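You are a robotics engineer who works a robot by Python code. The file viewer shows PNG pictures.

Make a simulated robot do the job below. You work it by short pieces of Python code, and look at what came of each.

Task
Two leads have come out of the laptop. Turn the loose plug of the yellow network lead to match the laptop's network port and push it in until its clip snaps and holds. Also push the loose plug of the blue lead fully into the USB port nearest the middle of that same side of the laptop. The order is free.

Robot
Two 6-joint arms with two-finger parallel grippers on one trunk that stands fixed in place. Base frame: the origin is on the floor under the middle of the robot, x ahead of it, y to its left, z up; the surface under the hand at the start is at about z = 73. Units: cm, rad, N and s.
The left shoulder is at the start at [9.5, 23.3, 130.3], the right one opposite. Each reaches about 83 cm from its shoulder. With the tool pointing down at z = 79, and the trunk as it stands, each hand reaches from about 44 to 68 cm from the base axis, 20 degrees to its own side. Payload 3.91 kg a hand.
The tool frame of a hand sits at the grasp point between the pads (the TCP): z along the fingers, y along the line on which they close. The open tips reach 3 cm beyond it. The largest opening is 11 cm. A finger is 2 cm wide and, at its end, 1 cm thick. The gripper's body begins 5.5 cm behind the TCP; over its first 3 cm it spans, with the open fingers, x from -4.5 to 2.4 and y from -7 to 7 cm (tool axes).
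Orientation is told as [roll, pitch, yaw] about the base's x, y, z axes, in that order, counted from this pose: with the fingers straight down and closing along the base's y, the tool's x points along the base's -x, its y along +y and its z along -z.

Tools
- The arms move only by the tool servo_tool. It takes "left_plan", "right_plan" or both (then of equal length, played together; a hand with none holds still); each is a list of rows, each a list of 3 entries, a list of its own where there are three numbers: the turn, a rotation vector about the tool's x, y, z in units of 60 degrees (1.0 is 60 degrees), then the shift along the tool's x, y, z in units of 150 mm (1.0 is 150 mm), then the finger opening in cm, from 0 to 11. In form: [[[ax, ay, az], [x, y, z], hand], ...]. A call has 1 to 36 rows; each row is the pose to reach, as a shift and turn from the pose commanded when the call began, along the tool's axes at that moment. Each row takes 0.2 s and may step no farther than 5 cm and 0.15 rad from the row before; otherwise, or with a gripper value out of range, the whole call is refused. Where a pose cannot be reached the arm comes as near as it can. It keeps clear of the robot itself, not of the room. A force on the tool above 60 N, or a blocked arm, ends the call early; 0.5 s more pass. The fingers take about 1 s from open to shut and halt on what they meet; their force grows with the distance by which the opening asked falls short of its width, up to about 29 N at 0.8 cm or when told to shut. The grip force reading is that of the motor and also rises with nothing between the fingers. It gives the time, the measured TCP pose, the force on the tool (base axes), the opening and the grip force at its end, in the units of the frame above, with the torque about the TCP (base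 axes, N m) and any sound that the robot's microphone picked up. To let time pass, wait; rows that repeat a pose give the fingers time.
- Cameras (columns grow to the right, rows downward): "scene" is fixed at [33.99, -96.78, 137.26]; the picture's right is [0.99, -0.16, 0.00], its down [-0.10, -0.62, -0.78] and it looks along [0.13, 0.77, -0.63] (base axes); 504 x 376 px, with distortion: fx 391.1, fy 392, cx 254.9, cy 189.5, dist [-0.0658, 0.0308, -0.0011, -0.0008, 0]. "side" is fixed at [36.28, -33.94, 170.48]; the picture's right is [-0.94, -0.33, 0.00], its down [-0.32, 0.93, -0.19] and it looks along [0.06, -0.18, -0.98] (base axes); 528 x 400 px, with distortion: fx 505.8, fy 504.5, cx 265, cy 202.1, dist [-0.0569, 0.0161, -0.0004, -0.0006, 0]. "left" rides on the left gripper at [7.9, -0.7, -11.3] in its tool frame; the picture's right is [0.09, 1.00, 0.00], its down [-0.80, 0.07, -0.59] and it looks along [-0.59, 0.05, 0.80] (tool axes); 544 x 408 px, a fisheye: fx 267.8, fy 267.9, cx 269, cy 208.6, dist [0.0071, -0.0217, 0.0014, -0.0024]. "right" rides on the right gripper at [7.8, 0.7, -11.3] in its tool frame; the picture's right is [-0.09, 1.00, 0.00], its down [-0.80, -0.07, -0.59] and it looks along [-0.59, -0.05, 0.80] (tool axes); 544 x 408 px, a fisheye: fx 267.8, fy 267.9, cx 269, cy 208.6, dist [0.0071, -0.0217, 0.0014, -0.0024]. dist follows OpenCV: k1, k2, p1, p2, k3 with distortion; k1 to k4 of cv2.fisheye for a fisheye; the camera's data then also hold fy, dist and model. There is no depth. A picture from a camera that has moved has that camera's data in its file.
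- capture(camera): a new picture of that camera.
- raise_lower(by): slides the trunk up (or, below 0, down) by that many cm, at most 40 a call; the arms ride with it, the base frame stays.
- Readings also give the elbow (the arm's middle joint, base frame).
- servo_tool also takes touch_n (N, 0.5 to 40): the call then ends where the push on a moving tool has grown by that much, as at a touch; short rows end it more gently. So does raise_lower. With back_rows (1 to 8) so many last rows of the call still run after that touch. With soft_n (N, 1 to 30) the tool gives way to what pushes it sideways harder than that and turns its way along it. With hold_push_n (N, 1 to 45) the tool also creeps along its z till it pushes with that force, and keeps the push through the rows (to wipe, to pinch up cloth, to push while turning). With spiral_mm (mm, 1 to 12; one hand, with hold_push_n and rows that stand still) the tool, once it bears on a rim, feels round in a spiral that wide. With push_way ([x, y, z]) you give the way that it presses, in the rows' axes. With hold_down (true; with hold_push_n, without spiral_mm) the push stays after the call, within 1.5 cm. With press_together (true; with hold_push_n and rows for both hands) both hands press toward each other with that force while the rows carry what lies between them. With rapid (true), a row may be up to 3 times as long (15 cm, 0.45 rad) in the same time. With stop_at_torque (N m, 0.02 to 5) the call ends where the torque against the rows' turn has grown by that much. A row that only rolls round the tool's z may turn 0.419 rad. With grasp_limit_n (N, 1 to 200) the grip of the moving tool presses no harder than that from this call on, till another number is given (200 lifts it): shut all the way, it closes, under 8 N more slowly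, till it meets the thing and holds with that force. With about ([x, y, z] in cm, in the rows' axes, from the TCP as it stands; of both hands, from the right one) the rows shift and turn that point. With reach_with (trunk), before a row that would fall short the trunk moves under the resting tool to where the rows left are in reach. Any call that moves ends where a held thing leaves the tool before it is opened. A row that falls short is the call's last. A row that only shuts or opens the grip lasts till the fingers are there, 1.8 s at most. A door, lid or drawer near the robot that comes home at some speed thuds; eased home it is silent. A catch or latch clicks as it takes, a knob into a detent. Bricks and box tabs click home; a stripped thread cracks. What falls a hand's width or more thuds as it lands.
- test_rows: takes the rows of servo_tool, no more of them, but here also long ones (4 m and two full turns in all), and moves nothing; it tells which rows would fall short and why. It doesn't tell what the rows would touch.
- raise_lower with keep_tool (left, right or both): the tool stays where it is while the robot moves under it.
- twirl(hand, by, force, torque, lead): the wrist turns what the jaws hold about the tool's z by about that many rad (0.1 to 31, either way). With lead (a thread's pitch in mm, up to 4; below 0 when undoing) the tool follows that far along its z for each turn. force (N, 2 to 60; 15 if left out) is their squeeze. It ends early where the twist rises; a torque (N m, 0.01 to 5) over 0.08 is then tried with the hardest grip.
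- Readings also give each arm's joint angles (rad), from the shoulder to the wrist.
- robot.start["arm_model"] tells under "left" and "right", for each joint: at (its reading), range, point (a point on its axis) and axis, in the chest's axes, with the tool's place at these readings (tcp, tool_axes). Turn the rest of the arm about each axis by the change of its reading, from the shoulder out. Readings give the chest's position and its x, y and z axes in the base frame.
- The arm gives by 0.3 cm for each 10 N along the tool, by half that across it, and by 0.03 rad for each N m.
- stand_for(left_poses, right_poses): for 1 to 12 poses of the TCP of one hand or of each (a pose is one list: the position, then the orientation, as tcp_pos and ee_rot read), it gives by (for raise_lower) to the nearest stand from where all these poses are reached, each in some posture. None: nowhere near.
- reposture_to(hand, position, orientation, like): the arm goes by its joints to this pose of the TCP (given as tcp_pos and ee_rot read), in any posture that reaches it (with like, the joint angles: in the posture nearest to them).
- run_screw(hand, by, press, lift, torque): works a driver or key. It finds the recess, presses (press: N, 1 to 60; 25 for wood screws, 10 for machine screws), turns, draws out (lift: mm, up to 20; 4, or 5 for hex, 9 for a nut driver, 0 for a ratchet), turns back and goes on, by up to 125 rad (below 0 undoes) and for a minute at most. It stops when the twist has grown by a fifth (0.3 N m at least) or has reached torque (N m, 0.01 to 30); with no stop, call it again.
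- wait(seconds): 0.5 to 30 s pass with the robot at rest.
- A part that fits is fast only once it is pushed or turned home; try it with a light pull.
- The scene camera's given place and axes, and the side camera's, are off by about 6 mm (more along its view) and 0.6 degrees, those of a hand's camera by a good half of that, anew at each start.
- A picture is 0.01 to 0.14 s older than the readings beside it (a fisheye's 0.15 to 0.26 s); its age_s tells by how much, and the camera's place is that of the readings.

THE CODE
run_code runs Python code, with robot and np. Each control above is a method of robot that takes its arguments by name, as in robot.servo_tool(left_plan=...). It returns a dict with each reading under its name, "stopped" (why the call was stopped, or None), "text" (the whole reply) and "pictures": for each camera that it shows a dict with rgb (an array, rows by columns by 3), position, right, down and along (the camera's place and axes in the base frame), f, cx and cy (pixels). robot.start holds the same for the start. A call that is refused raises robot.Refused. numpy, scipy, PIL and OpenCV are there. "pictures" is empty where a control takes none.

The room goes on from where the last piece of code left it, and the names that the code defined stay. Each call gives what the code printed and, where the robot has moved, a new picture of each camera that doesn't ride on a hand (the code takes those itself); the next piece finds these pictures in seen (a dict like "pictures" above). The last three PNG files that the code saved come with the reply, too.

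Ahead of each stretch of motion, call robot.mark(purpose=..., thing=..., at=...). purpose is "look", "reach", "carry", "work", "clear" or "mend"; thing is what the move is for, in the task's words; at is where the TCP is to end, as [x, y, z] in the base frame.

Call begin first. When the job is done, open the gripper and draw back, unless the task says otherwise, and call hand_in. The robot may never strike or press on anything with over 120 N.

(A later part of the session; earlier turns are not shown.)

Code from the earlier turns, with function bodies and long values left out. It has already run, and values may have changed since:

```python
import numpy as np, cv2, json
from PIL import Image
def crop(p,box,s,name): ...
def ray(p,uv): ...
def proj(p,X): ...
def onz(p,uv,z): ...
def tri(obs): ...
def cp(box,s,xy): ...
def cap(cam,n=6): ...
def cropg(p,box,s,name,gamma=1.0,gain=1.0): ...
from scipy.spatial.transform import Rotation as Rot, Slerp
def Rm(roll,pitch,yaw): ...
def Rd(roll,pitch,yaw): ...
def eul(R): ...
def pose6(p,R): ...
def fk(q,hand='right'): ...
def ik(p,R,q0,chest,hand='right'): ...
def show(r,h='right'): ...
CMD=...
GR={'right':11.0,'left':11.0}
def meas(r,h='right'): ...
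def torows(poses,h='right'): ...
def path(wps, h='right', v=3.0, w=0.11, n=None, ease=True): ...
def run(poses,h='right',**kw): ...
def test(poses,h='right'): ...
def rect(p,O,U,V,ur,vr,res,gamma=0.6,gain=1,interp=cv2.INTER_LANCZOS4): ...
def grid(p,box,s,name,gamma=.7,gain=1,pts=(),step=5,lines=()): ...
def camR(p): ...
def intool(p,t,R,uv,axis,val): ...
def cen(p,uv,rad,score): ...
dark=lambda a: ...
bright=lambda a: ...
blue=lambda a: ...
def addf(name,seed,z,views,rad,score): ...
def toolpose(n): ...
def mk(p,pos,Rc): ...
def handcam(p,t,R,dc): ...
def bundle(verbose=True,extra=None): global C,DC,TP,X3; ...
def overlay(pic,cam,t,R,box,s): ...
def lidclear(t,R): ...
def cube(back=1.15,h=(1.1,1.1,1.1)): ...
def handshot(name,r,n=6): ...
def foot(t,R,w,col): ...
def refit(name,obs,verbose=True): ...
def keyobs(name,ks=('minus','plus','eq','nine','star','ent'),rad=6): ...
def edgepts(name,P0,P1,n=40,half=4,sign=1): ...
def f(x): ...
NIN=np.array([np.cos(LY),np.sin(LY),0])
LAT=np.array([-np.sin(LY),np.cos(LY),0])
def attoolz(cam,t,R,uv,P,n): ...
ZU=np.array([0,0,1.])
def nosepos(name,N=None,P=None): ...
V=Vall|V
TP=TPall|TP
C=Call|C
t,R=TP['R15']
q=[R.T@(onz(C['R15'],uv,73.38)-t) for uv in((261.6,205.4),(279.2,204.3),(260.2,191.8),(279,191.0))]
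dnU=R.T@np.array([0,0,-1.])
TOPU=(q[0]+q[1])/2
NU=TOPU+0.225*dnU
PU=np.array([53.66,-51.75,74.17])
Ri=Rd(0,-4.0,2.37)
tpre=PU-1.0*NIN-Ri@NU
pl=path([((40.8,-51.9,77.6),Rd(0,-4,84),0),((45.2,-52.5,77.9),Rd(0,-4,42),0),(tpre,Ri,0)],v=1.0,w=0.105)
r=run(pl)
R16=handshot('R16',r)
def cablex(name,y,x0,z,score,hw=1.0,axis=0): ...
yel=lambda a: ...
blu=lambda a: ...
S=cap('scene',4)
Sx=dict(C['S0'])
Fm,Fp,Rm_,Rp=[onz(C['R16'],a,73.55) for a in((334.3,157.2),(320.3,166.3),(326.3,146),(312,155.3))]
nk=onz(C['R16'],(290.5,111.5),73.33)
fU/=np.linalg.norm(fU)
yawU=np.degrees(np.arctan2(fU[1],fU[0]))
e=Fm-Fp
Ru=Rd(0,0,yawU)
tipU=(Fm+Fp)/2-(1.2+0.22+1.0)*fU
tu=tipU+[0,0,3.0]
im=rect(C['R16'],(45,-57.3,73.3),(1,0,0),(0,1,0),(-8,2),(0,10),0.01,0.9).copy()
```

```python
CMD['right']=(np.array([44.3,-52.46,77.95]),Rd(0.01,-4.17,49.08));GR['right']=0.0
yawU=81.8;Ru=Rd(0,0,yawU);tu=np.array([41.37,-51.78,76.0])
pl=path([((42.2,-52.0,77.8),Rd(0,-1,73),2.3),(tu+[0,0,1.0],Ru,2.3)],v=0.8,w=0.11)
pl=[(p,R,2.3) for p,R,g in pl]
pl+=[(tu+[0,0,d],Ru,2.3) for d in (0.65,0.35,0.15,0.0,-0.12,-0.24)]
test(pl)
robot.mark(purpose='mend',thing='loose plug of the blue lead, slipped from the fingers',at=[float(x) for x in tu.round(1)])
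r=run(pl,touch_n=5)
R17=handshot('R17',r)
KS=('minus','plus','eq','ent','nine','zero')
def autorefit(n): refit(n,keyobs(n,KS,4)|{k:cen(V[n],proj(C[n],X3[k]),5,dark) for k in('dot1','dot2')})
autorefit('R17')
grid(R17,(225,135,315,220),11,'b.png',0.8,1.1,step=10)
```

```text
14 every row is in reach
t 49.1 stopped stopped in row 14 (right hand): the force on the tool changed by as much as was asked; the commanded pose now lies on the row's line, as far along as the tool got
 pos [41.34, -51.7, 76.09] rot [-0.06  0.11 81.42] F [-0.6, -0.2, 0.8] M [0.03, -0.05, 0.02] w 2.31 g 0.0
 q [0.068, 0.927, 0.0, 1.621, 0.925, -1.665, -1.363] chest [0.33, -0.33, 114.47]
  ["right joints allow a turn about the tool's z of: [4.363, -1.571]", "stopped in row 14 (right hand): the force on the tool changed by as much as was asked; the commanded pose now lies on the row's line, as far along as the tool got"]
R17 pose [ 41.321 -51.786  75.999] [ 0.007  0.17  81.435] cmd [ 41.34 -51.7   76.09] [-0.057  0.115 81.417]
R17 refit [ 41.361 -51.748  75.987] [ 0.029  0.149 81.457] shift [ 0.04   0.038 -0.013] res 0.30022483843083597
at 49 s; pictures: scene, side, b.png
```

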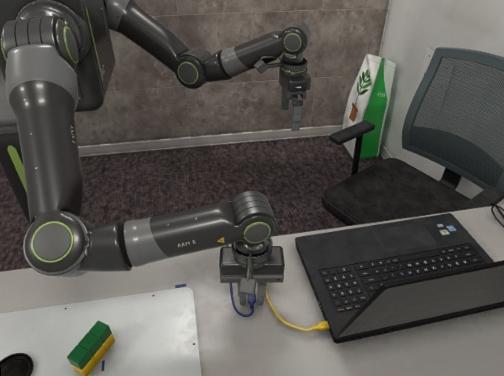

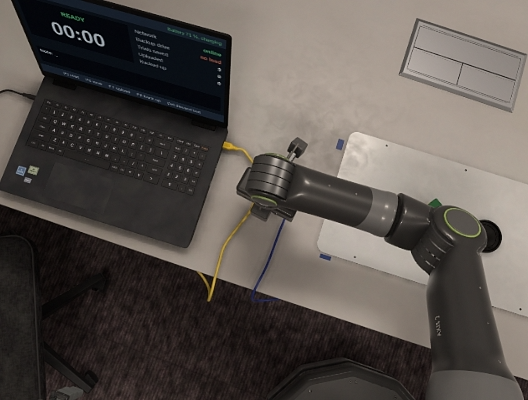

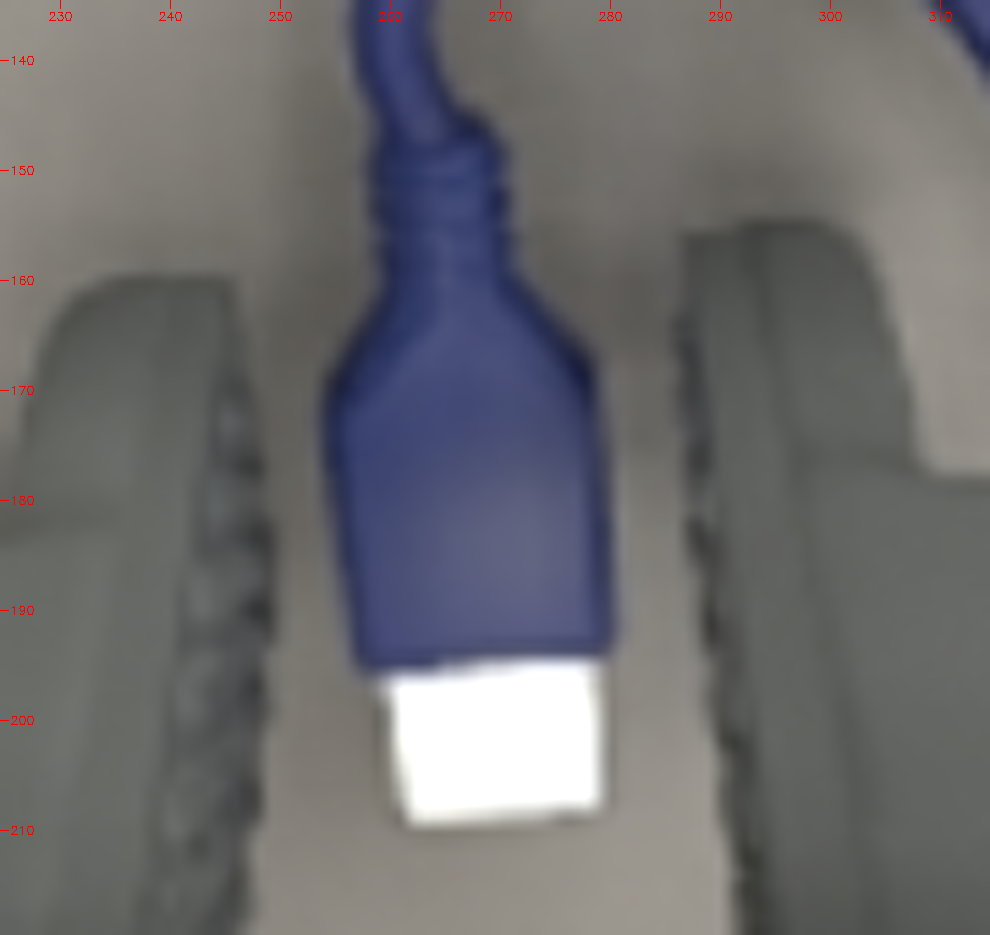

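```python
for n,a,b_ in [('Fm',(334.3,157.2),(279.2,208.2)),('Fp',(320.3,166.3),(261.7,209.6)),('Rm',(326.3,146),(278.8,194.2)),('Rp',(312,155.3),(259.8,195.8)),('neck',(290.5,111.5),(263.5,147))]:
    print(n,tri([(C['R16'],a),(C['R17'],b_)]))
CMD['right']=(TP['R17'][0].copy(),Rd(0.0,0.15,81.44));p0,Rc=CMD['right']
p1=p0+[0,0,-0.1]
r=run([(p1,Rc,0)]*6,grasp_limit_n=16)
R18=handshot('R18',r);autorefit('R18')
pl=[(p0+[0,0,d],Rc,0) for d in (0.1,0.35,0.6)]
r=run(pl)
R19=handshot('R19',r);autorefit('R19')
a=grid(R18,(240,145,300,220),10,None,0.8,1.0,step=5);b_=grid(R19,(240,145,300,220),10,None,0.8,1.0,step=5)
Image.fromarray(np.hstack([a,b_])).save('a.png')
```

```text
Fm (array([ 41.173, -49.255,  73.439]), [array([-0.1,  0.4]), array([ 0.3, -0.4])])
Fp (array([ 42.347, -49.292,  73.275]), [array([-0. ,  0.3]), array([ 0.2, -0.2])])
Rm (array([ 40.969, -50.416,  73.623]), [array([ 0., -0.]), array([-0.,  0.])])
Rp (array([ 42.218, -50.291,  73.146]), [array([-0. ,  0.2]), array([ 0.1, -0.2])])
neck (array([ 41.134, -53.512,  73.084]), [array([-0.1,  0.8]), array([ 0.5, -0.7])])
t 51.1 stopped None
 pos [41.35, -51.73, 76.09] rot [-0.06 -0.11 81.47] F [1.6, 1.3, 2.6] M [0.01, -0.01, -0.03] w 1.44 g 13.6
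 q [0.066, 0.93, 0.0, 1.618, 0.93, -1.66, -1.367] chest [0.34, -0.3, 114.47]
  ["right joints allow a turn about the tool's z of: [4.363, -1.571]"]
R18 pose [ 41.379 -51.779  76.017] [-0.075  0.008 81.489] cmd [ 41.361 -51.748  75.887] [-0.    0.15 81.44]
R18 refit [ 41.379 -51.787  75.988] [-0.051  0.012 81.502] shift [-0.    -0.008 -0.028] res 0.22286264724192506
t 52.0 stopped None
 pos [41.27, -51.77, 76.6] rot [ 0.17  0.11 81.3 ] F [0.1, 0.8, 0.3] M [0.0, 0.02, -0.02] w 1.44 g 14.2
 q [0.07, 0.942, 0.0, 1.632, 0.942, -1.67, -1.354] chest [0.34, -0.35, 114.47]
  ["right joints allow a turn about the tool's z of: [4.363, -1.571]"]
R19 pose [ 41.304 -51.803  76.594] [ 0.147  0.135 81.394] cmd [ 41.361 -51.748  76.587] [-0.    0.15 81.44]
R19 refit [ 41.347 -51.805  76.504] [ 0.093  0.132 81.501] shift [ 0.042 -0.002 -0.09 ] res 0.14162847595027017
at 52 s; pictures: scene, side, a.png
```

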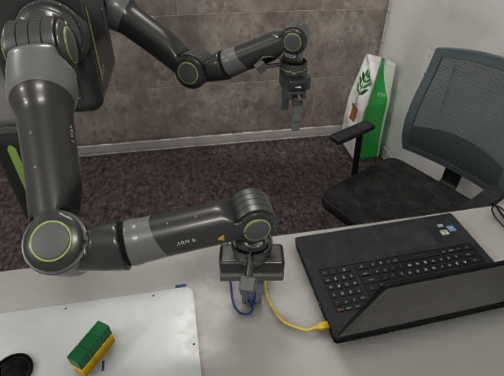

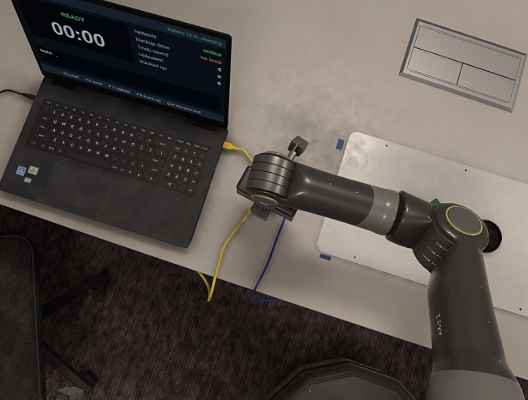

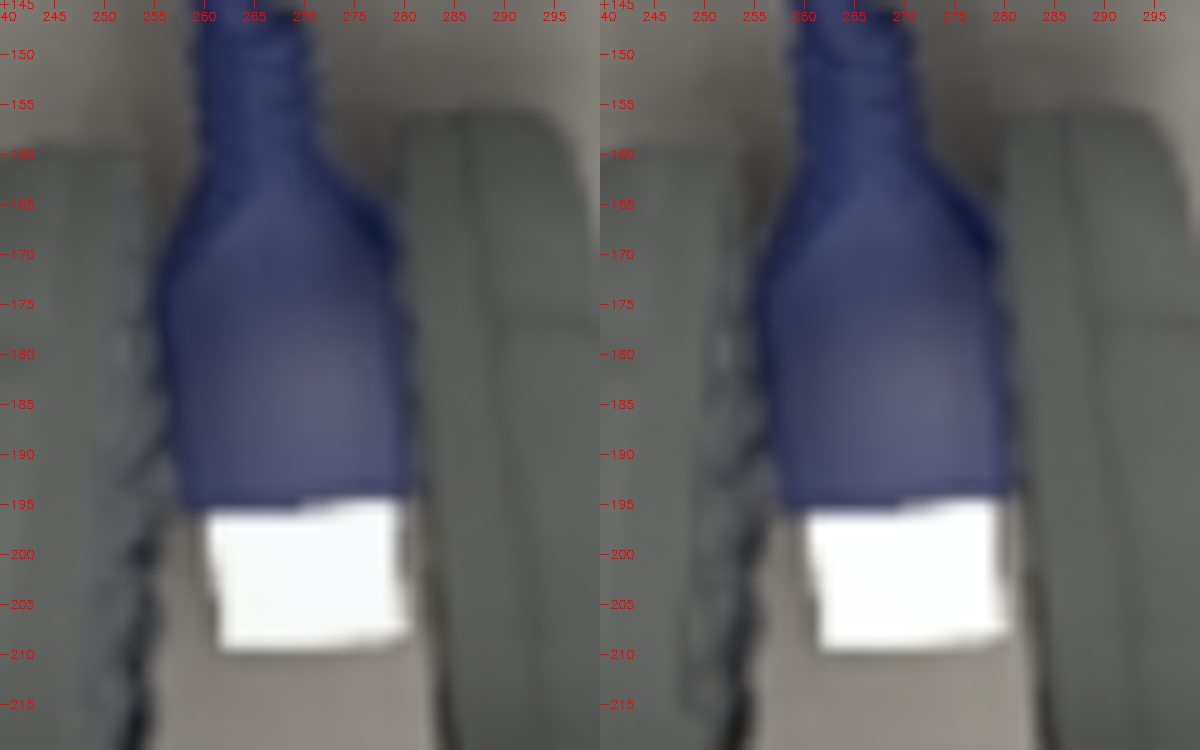

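```python
w=robot.wait(seconds=1.0);show(w)
R20=handshot('R20',w)
def nrm(p):
    a=p['f32'][140:220,235:305].mean(2);return a/np.median(p['f32'][160:170,284:292].mean(2))*100
d1=np.abs(nrm(R19)-nrm(R18));d2=np.abs(nrm(R20)-nrm(R19))
Image.fromarray(cv2.resize(np.clip(np.hstack([d1,d2])*6,0,255).astype(np.uint8),None,fx=8,fy=8,interpolation=cv2.INTER_NEAREST)).save('a.png')
grid(R20,(240,145,300,220),10,'b.png',0.8,1.0,step=5)
```

```text
t 53.0 stopped None
 pos [41.3, -51.74, 76.58] rot [ 0.06  0.11 81.3 ] F [0.1, 0.8, -0.3] M [0.02, 0.04, 0.01] w 1.44 g 14.1
 q [0.07, 0.942, 0.0, 1.632, 0.942, -1.67, -1.356] chest [0.35, -0.35, 114.47]
R20 pose [ 41.334 -51.772  76.573] [ 0.085  0.107 81.409] cmd [ 41.361 -51.748  76.587] [-0.    0.15 81.44]
at 53 s; pictures: scene, side, a.png, b.png
```

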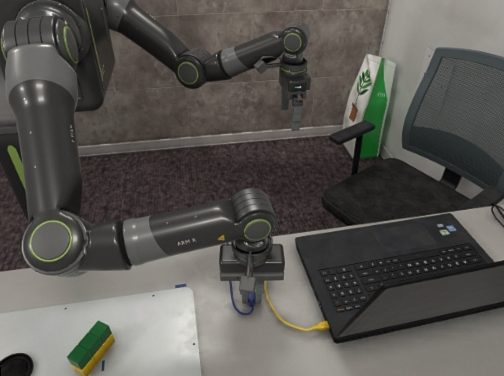

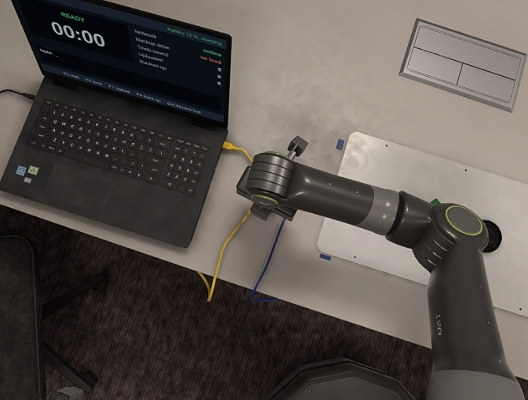

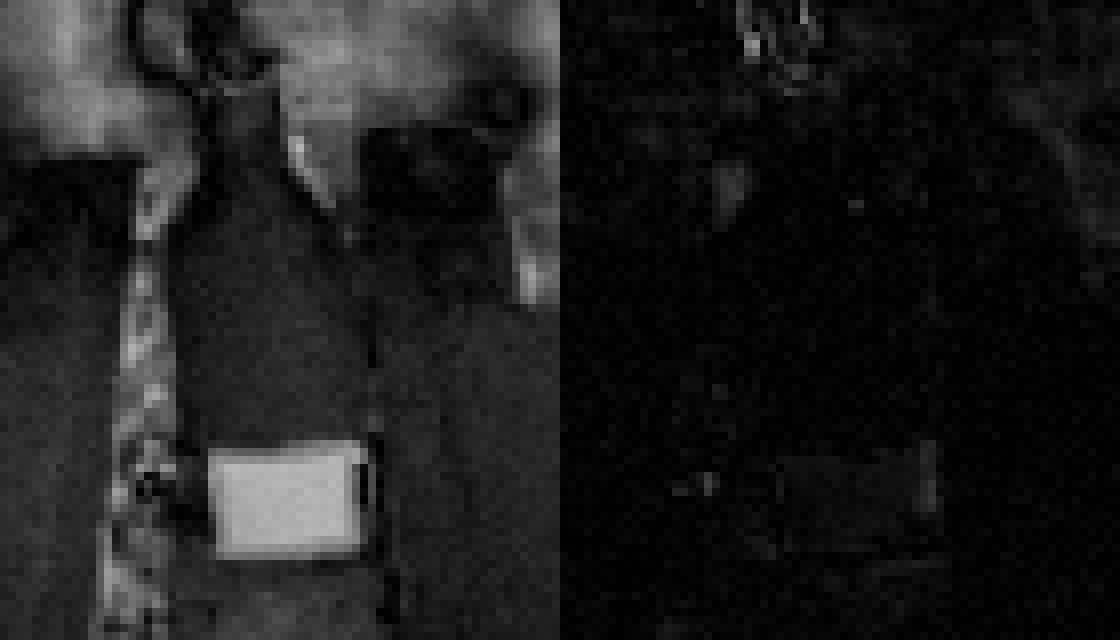

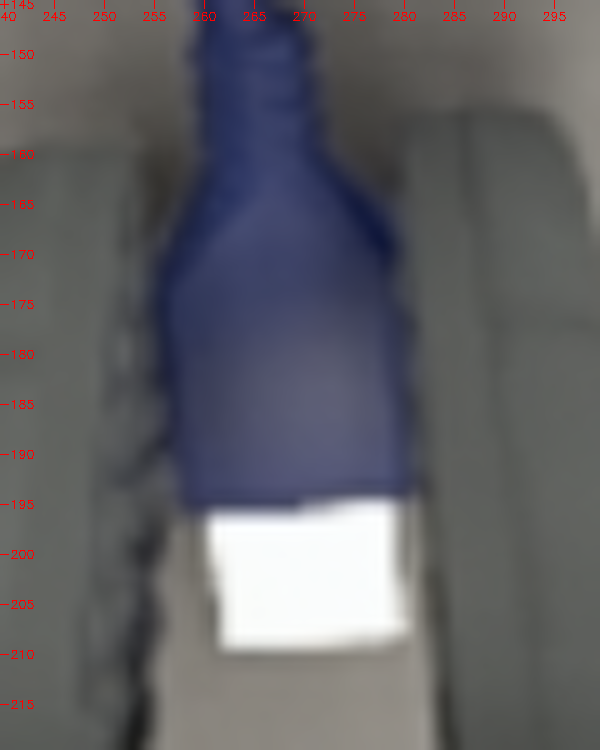

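```python
t,R=TP['R18']
q=[R.T@(onz(C['R18'],uv,73.53)-t) for uv in((261.7,209.6),(280.4,208.0),(260.2,195.8),(279.4,194.2))];print(np.array(q))
TOPU=(q[0]+q[1])/2;NU=TOPU+np.array([0,0,0.225]);print(NU)
Ri=Rd(0,0.05,2.37);tpre=PU-1.0*NIN-Ri@NU;print(tpre)
CMD['right']=(np.array([41.35,-51.79,76.53]),Rd(0.09,0.13,81.44))
pl=path([((42.2,-51.9,77.15),Rd(0,0,73),0),((45.8,-52.3,77.25),Rd(0,0,38),0),(tpre,Ri,0)],v=0.85,w=0.095)
test(pl)
robot.mark(purpose='carry',thing='plug of the blue lead',at=[float(x) for x in tpre.round(1)])
r=run(pl)
R21=handshot('R21',r)
cropg(R21,(0,0,544,408),2,'a.png',0.8)
grid(R21,(240,170,300,240),15,'b.png',0.6,1.3,step=5,pts=[proj(C['R21'],PU)])
grid(R21,(120,190,360,245),5,'c.png',0.5,1.4,step=10,pts=proj(C['R21'],[X3['hdmic'],X3['usbc']]))
```

```text
[[-2.417 -0.601  2.458]
 [-2.402  0.614  2.457]
 [-1.341 -0.582  2.459]
 [-1.333  0.621  2.457]]
[-2.41   0.006  2.683]
[ 50.256 -51.897  76.855]
19 every row is in reach
t 57.3 stopped None
 pos [50.39, -51.79, 76.9] rot [0.11 0.   2.64] F [-0.3, 0.2, -0.5] M [-0.01, -0.03, 0.0] w 1.44 g 13.7
 q [0.37, 0.789, 0.0, 1.314, 0.757, -1.742, -0.136] chest [0.49, -0.3, 114.47]
  ["right joints allow a turn about the tool's z of: [3.142, -2.793]"]
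R21 pose [ 50.324 -51.839  76.884] [0.187 0.034 2.609] cmd [ 50.256 -51.897  76.855] [0.   0.05 2.37]
at 57 s; pictures: scene, side, a.png, b.png, c.png
```

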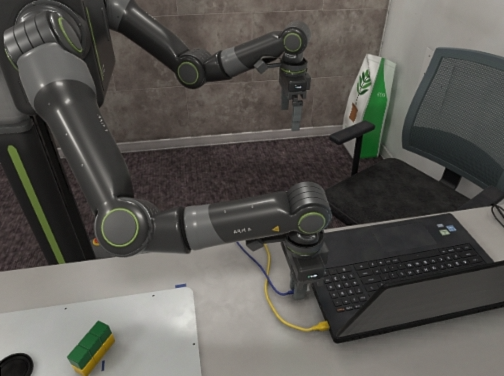

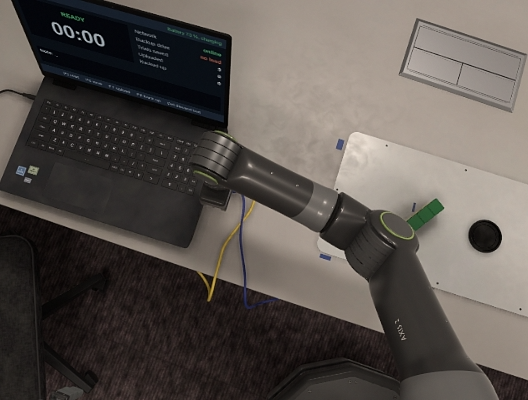

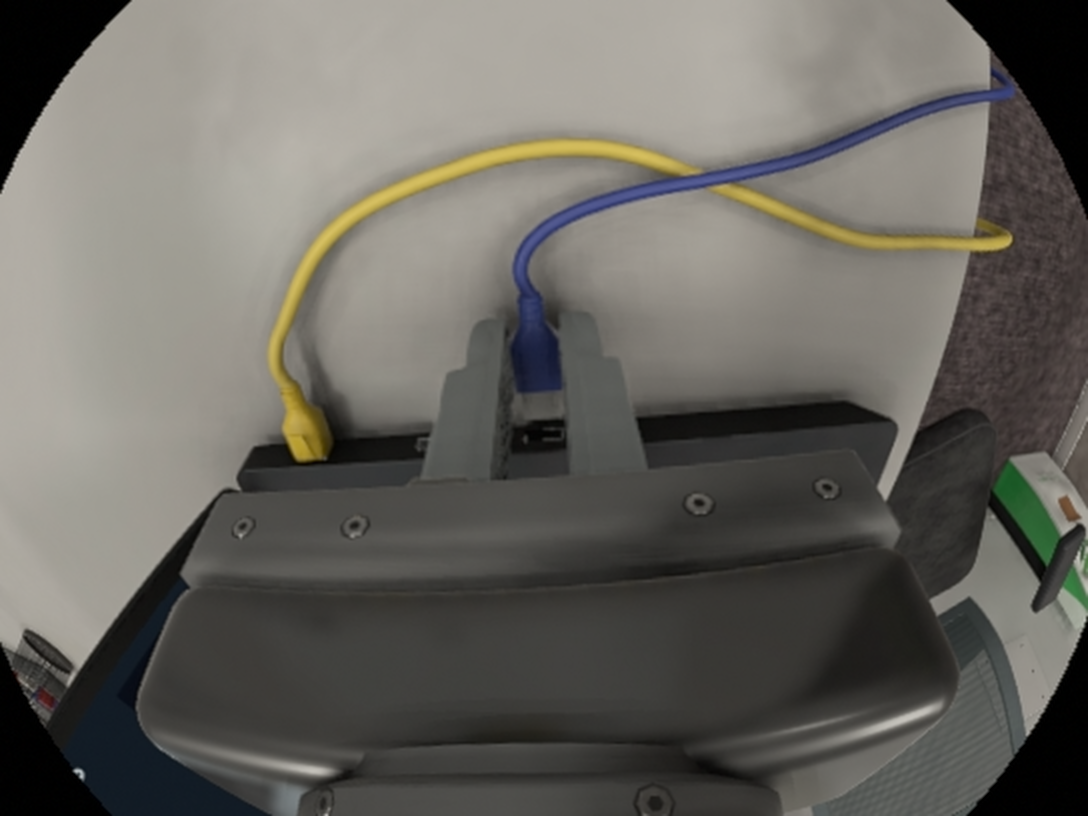

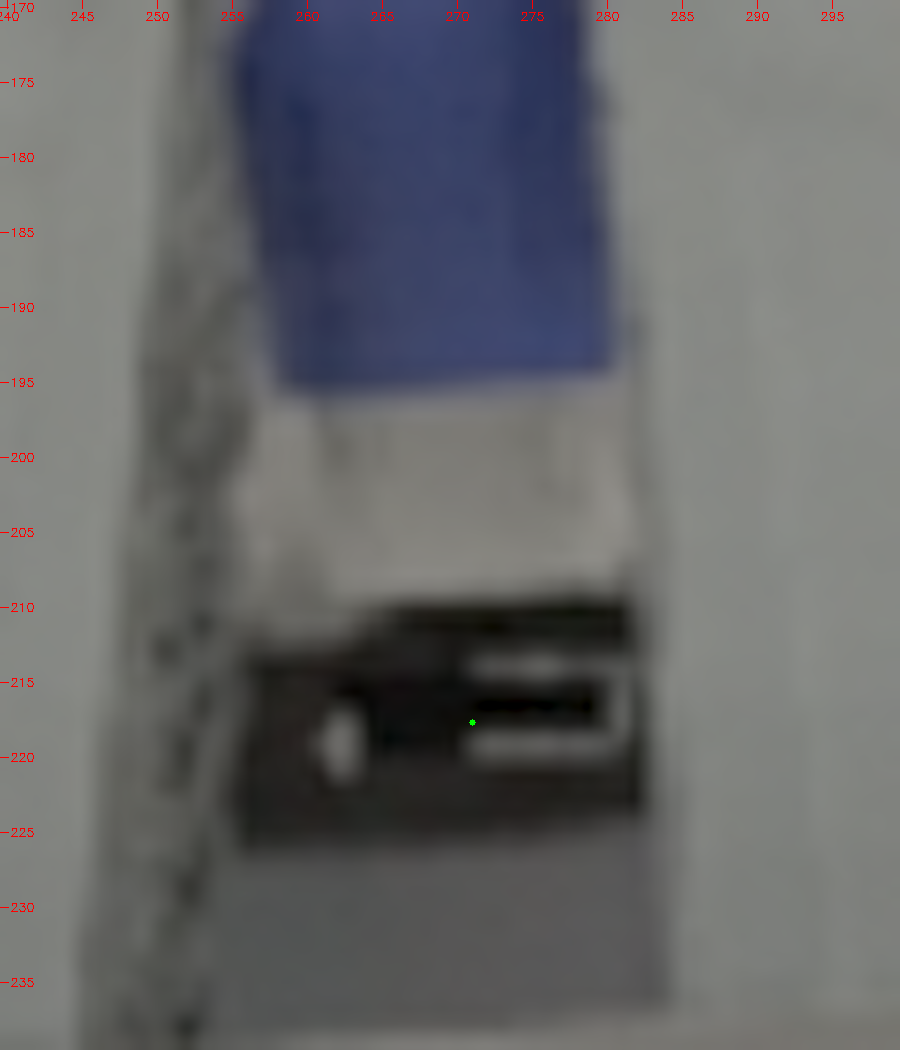

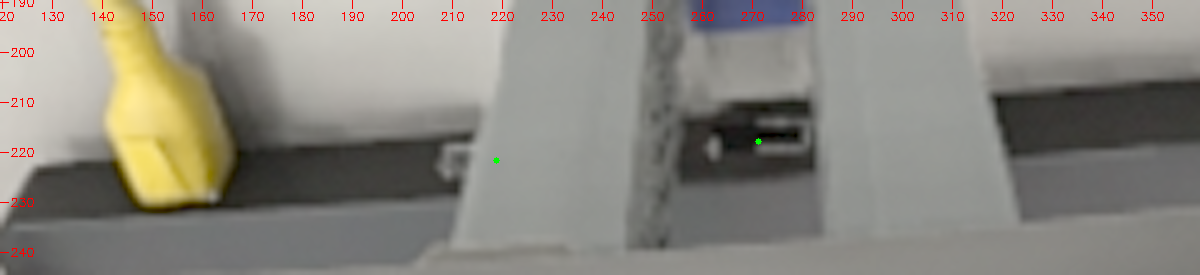

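```python
refit('R21',{'usbc':(271.5,217.3)});nosepos('R21',NU,X3['usbc'])
t,R=TP['R21'];W=t+R@NU-X3['usbc']
p0,Rc=CMD['right']
cor=-(W@LAT)*LAT+(0.02-W[2])*ZU;print(cor)
Rc2=Rot.from_rotvec([np.radians(-0.15),0,np.radians(-0.2)]).as_matrix()@Rc
pl=[(p0+cor*k+NIN*d,Rc2,0) for k,d in ((0.6,0.15),(1,0.35),(1,0.55),(1,0.72),(1,0.87),(1,1.0),(1,1.13),(1,1.26),(1,1.38))]
robot.mark(purpose='work',thing='plug of the blue lead into the USB port',at=[float(x) for x in (p0+cor+2.05*NIN).round(1)])
r=run(pl,touch_n=5)
R22=handshot('R22',r);nosepos('R22',NU,X3['usbc'])
grid(R22,(240,170,300,240),15,'b.png',0.6,1.3,step=5,pts=[proj(C['R22'],X3['usbc'])])
```

```text
R21 refit [ 50.35  -51.86   76.904] [0.184 0.028 2.606] shift [ 0.026 -0.021  0.02 ] res 0.07683700110931113
nose: depth -0.92 lat 0.04 up 0.05
[ 0.002 -0.043 -0.029]
t 59.3 stopped None
 pos [51.58, -51.69, 76.82] rot [0.11 0.11 2.64] F [0.5, 0.3, 1.0] M [-0.03, -0.01, -0.01] w 1.44 g 13.7
 q [0.412, 0.768, 0.0, 1.258, 0.728, -1.738, -0.161] chest [0.5, -0.3, 114.47]
  ["right joints allow a turn about the tool's z of: [3.142, -2.793]"]
R22 pose [ 51.548 -51.76   76.79 ] [0.143 0.124 2.631] cmd [ 51.636 -51.883  76.826] [-0.15   0.056  2.17 ]
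nose: depth 0.27 lat 0.09 up -0.07
at 59 s; pictures: scene, side, b.png
```

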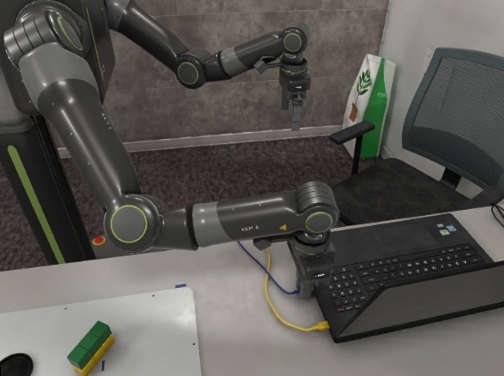

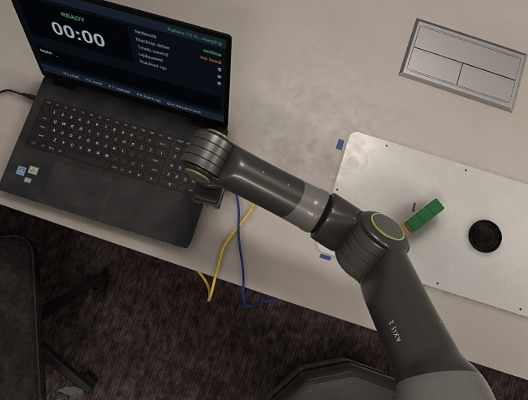

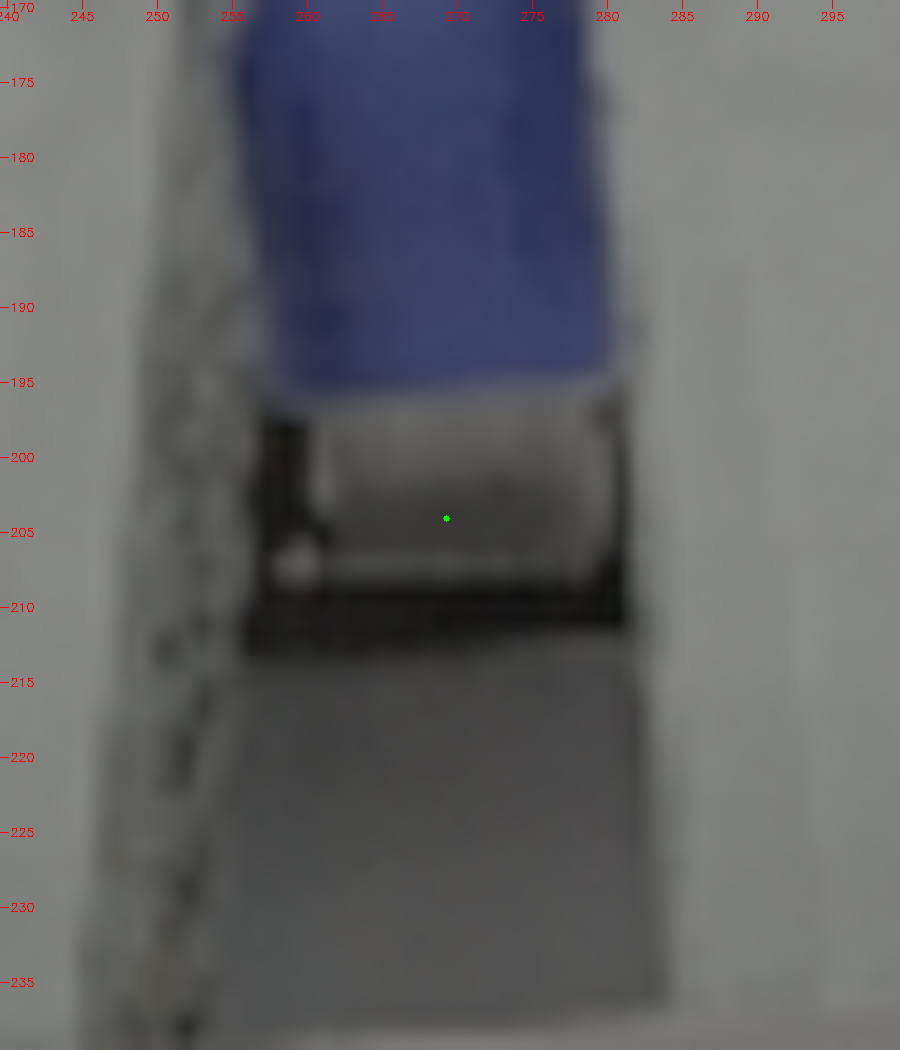

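```python
p0,Rc=CMD['right']
pl=[(p0+NIN*d+ZU*0.03*min(1,d/0.3)-LAT*0.03*min(1,d/0.3),Rc,0) for d in np.arange(0.13,1.2,0.115)]
print(len(pl),(pl[-1][0]-p0)@NIN)
r=run(pl,touch_n=15,grasp_limit_n=22)
R23=handshot('R23',r);nosepos('R23',NU,X3['usbc'])
grid(R23,(240,155,300,225),15,'b.png',0.6,1.3,step=5,pts=[proj(C['R23'],X3['usbc'])])
grid(R23,(120,170,420,245),4,'a.png',0.5,1.4,step=10,pts=proj(C['R23'],[X3[k] for k in('hdmic','usbc','orange','minus','plus','eq','ent')]))
D=cap('side',3);cropg(D,(110,20,240,110),7,'c.png',0.7)
```

```text
10 1.1650000000000005
t 61.5 stopped None
 pos [52.4, -51.92, 76.95] rot [0.   0.46 2.35] F [-12.6, 3.2, 0.7] M [0.13, 0.19, -0.03] w 1.42 g 28.9
 q [0.449, 0.752, 0.0, 1.211, 0.7, -1.742, -0.178] chest [0.32, -0.23, 114.38]
  ["right joints allow a turn about the tool's z of: [3.142, -2.793]", 'heard: snap']
R23 pose [ 52.334 -51.842  76.906] [0.03  0.518 2.38 ] cmd [ 52.802 -51.864  76.856] [-0.15   0.056  2.17 ]
nose: depth 1.04 lat -0.04 up 0.03
at 62 s; pictures: scene, side, b.png, a.png, c.png
```

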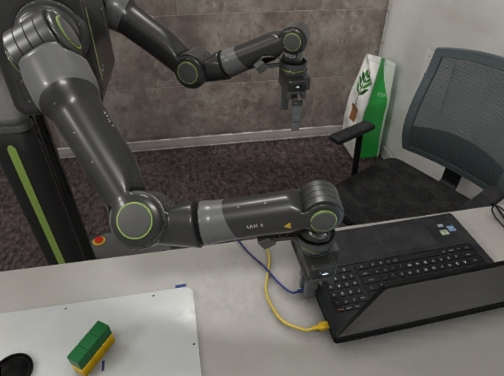

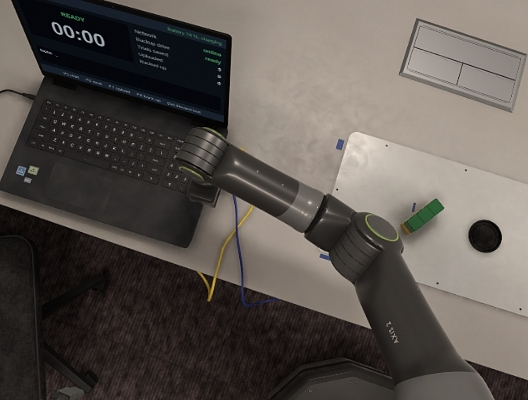

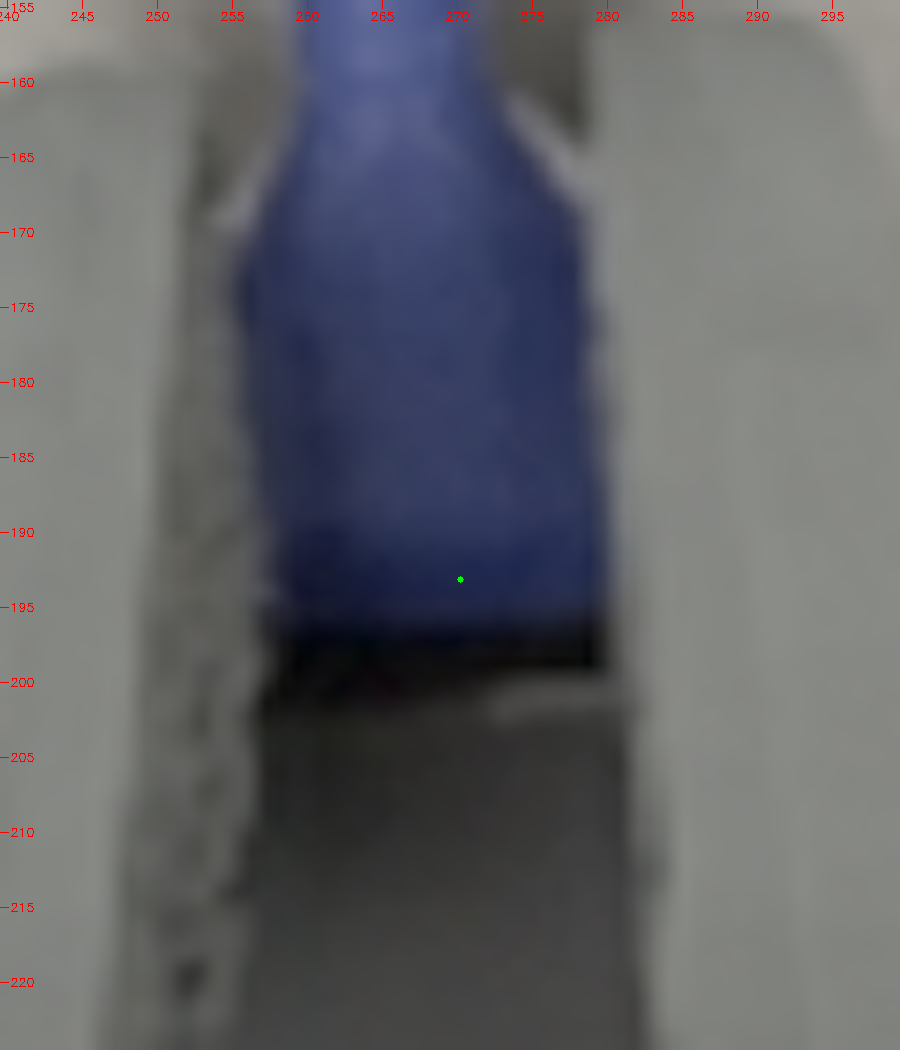

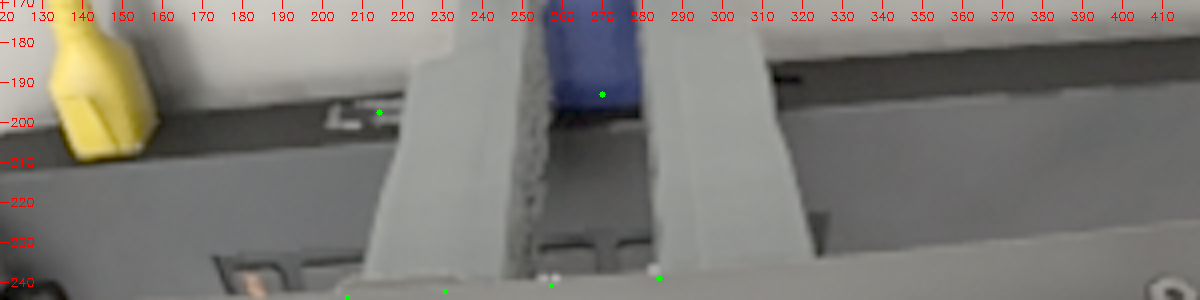

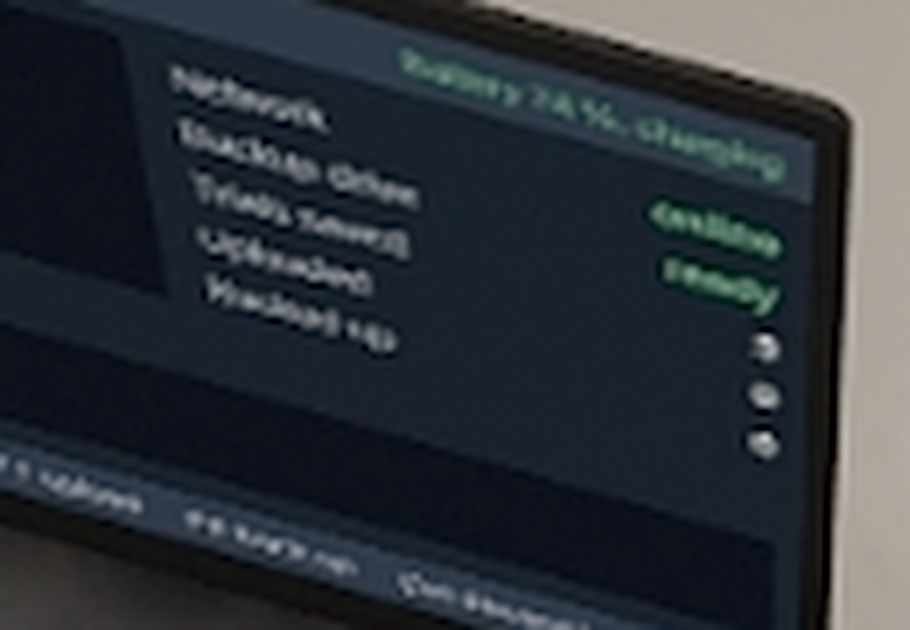

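```python
p0,Rc=CMD['right'];p1=p0-0.42*NIN
robot.mark(purpose='clear',thing='plug of the blue lead',at=[43,-48,88])
pl=[(p0-0.22*NIN,Rc,0),(p1,Rc,0),(p1,Rc,2.8),(p1,Rc,2.8)]
r=run(pl,grasp_limit_n=200)
p1=CMD['right'][0]
pl=path([(p1+[-0.25,0,2.2],Rc,3.2),(p1+[-3.5,1.2,6.5],Rd(0,-6,2),7),((43,-48,88),Rd(0,-10,2),10)],v=2.0)
r=run(pl)
R24=handshot('R24',r)
cropg(R24,(0,0,544,408),2,'a.png',0.7)
D=cap('side',4);S=cap('scene',4)
cropg(D,(110,10,290,240),5,'b.png',0.7);cropg(S,(220,220,400,360),6,'c.png',0.7)
```

```text
t 63.0 stopped None
 pos [52.48, -51.78, 76.81] rot [-0.06  0.06  2.52] F [-0.4, 0.3, 0.4] M [0.03, 0.01, 0.01] w 2.82 g 0.0
 q [0.442, 0.756, 0.0, 1.223, 0.705, -1.735, -0.173] chest [0.63, -0.28, 114.54]
  ["right joints allow a turn about the tool's z of: [3.142, -2.793]"]
t 66.1 stopped None
 pos [43.05, -47.8, 88.12] rot [  0.06 -10.26   2.18] F [-0.2, 0.0, 0.2] M [-0.01, 0.03, 0.03] w 10.27 g 0.1
 q [0.084, 1.196, 0.0, 1.927, 1.185, -1.602, 0.314] chest [0.41, -0.22, 114.57]
  ["right joints allow a turn about the tool's z of: [2.618, -3.316]"]
R24 pose [ 43.033 -47.859  88.118] [  0.106 -10.283   2.217] cmd [ 43. -48.  88.] [ -0. -10.   2.]
at 66 s; pictures: scene, side, a.png, b.png, c.png
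```

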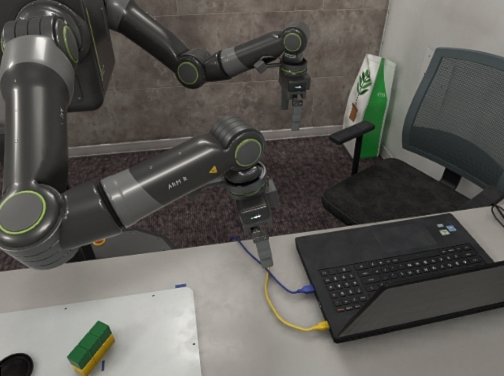

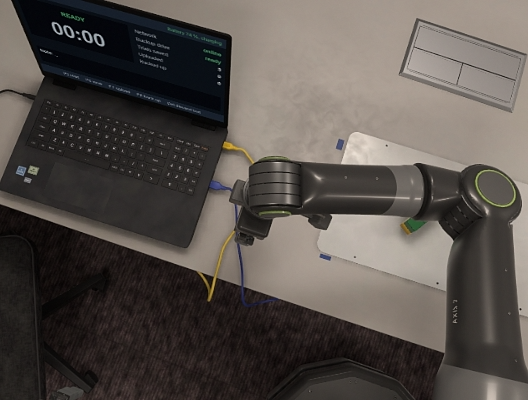

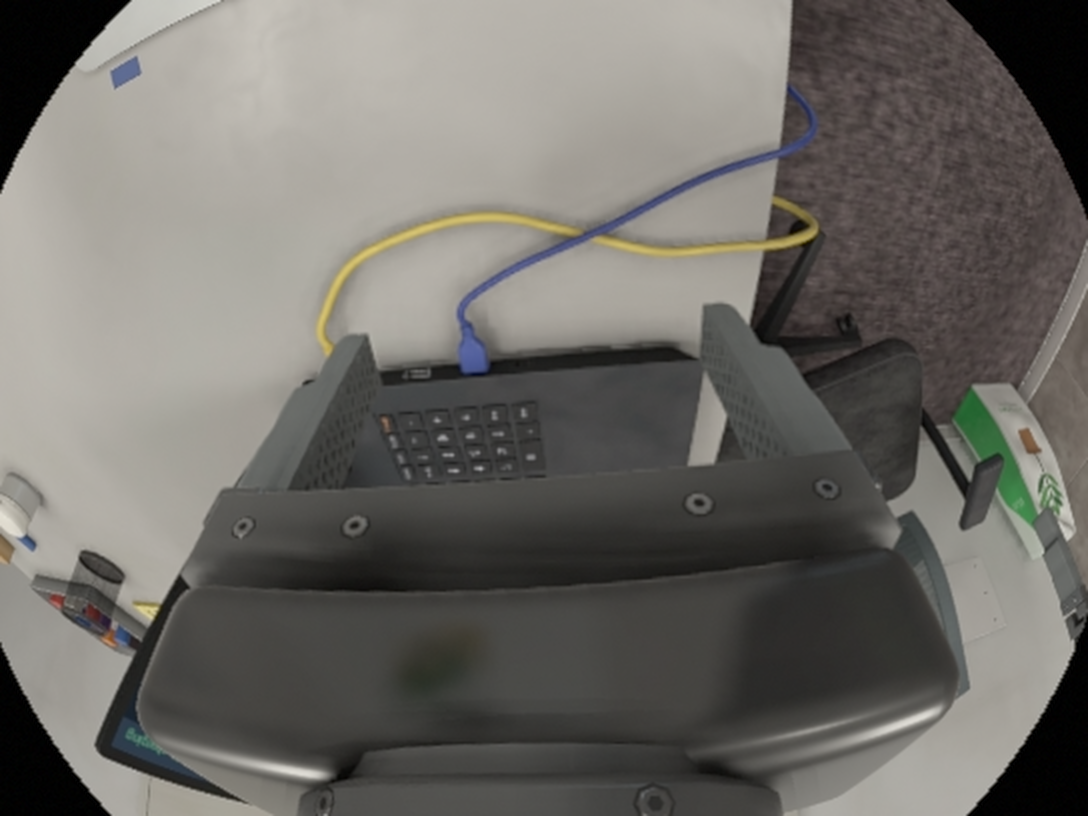

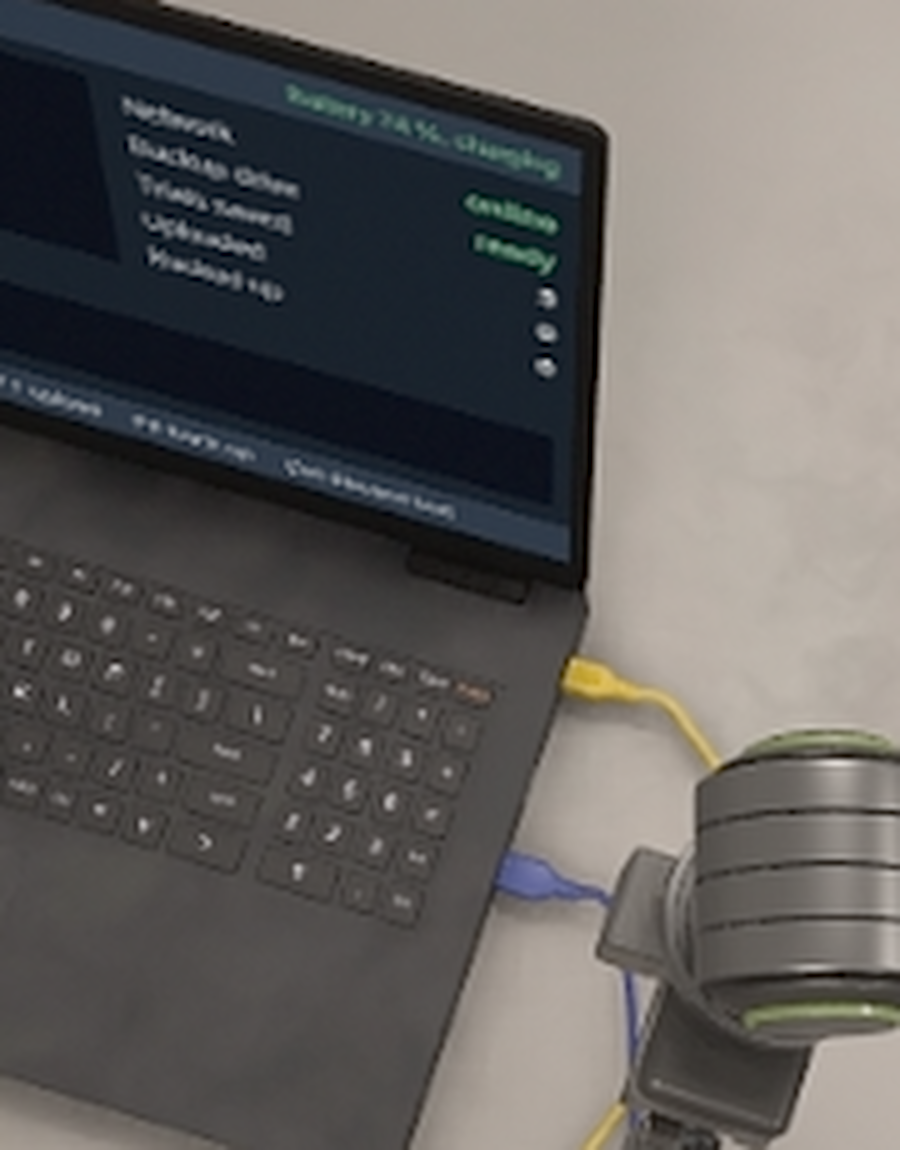

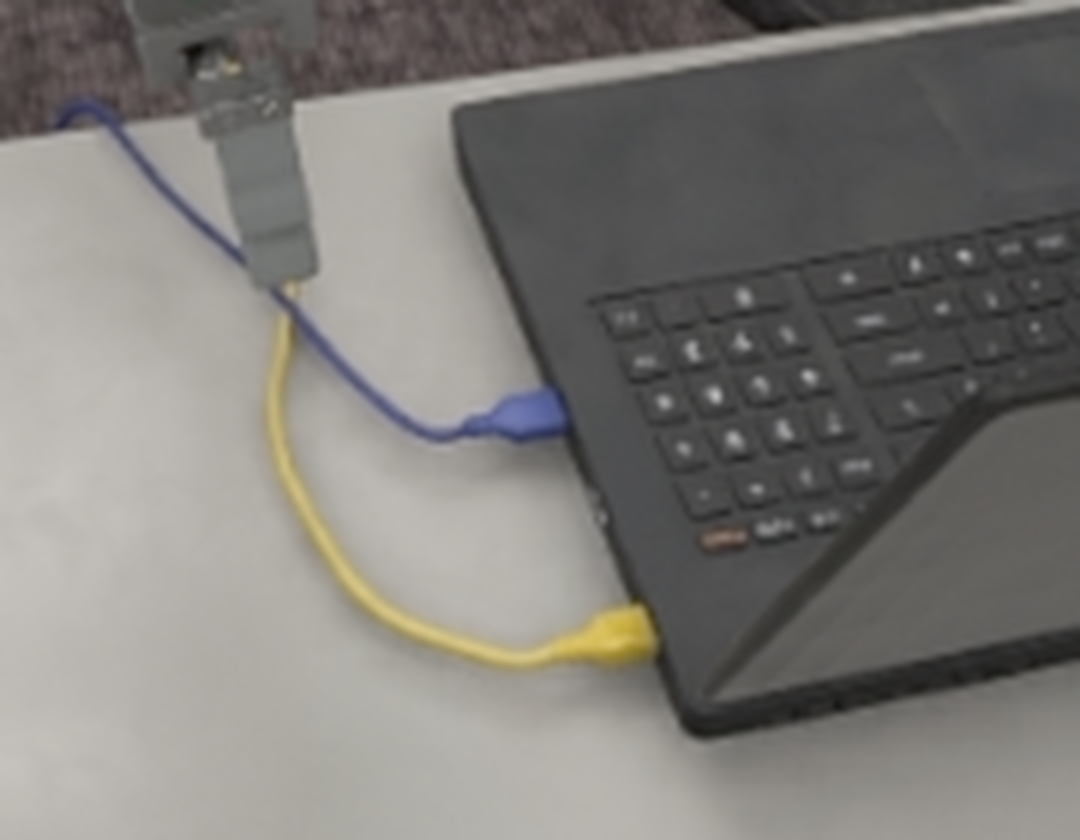

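Request:
hand_in()

```text
Handed in.
```

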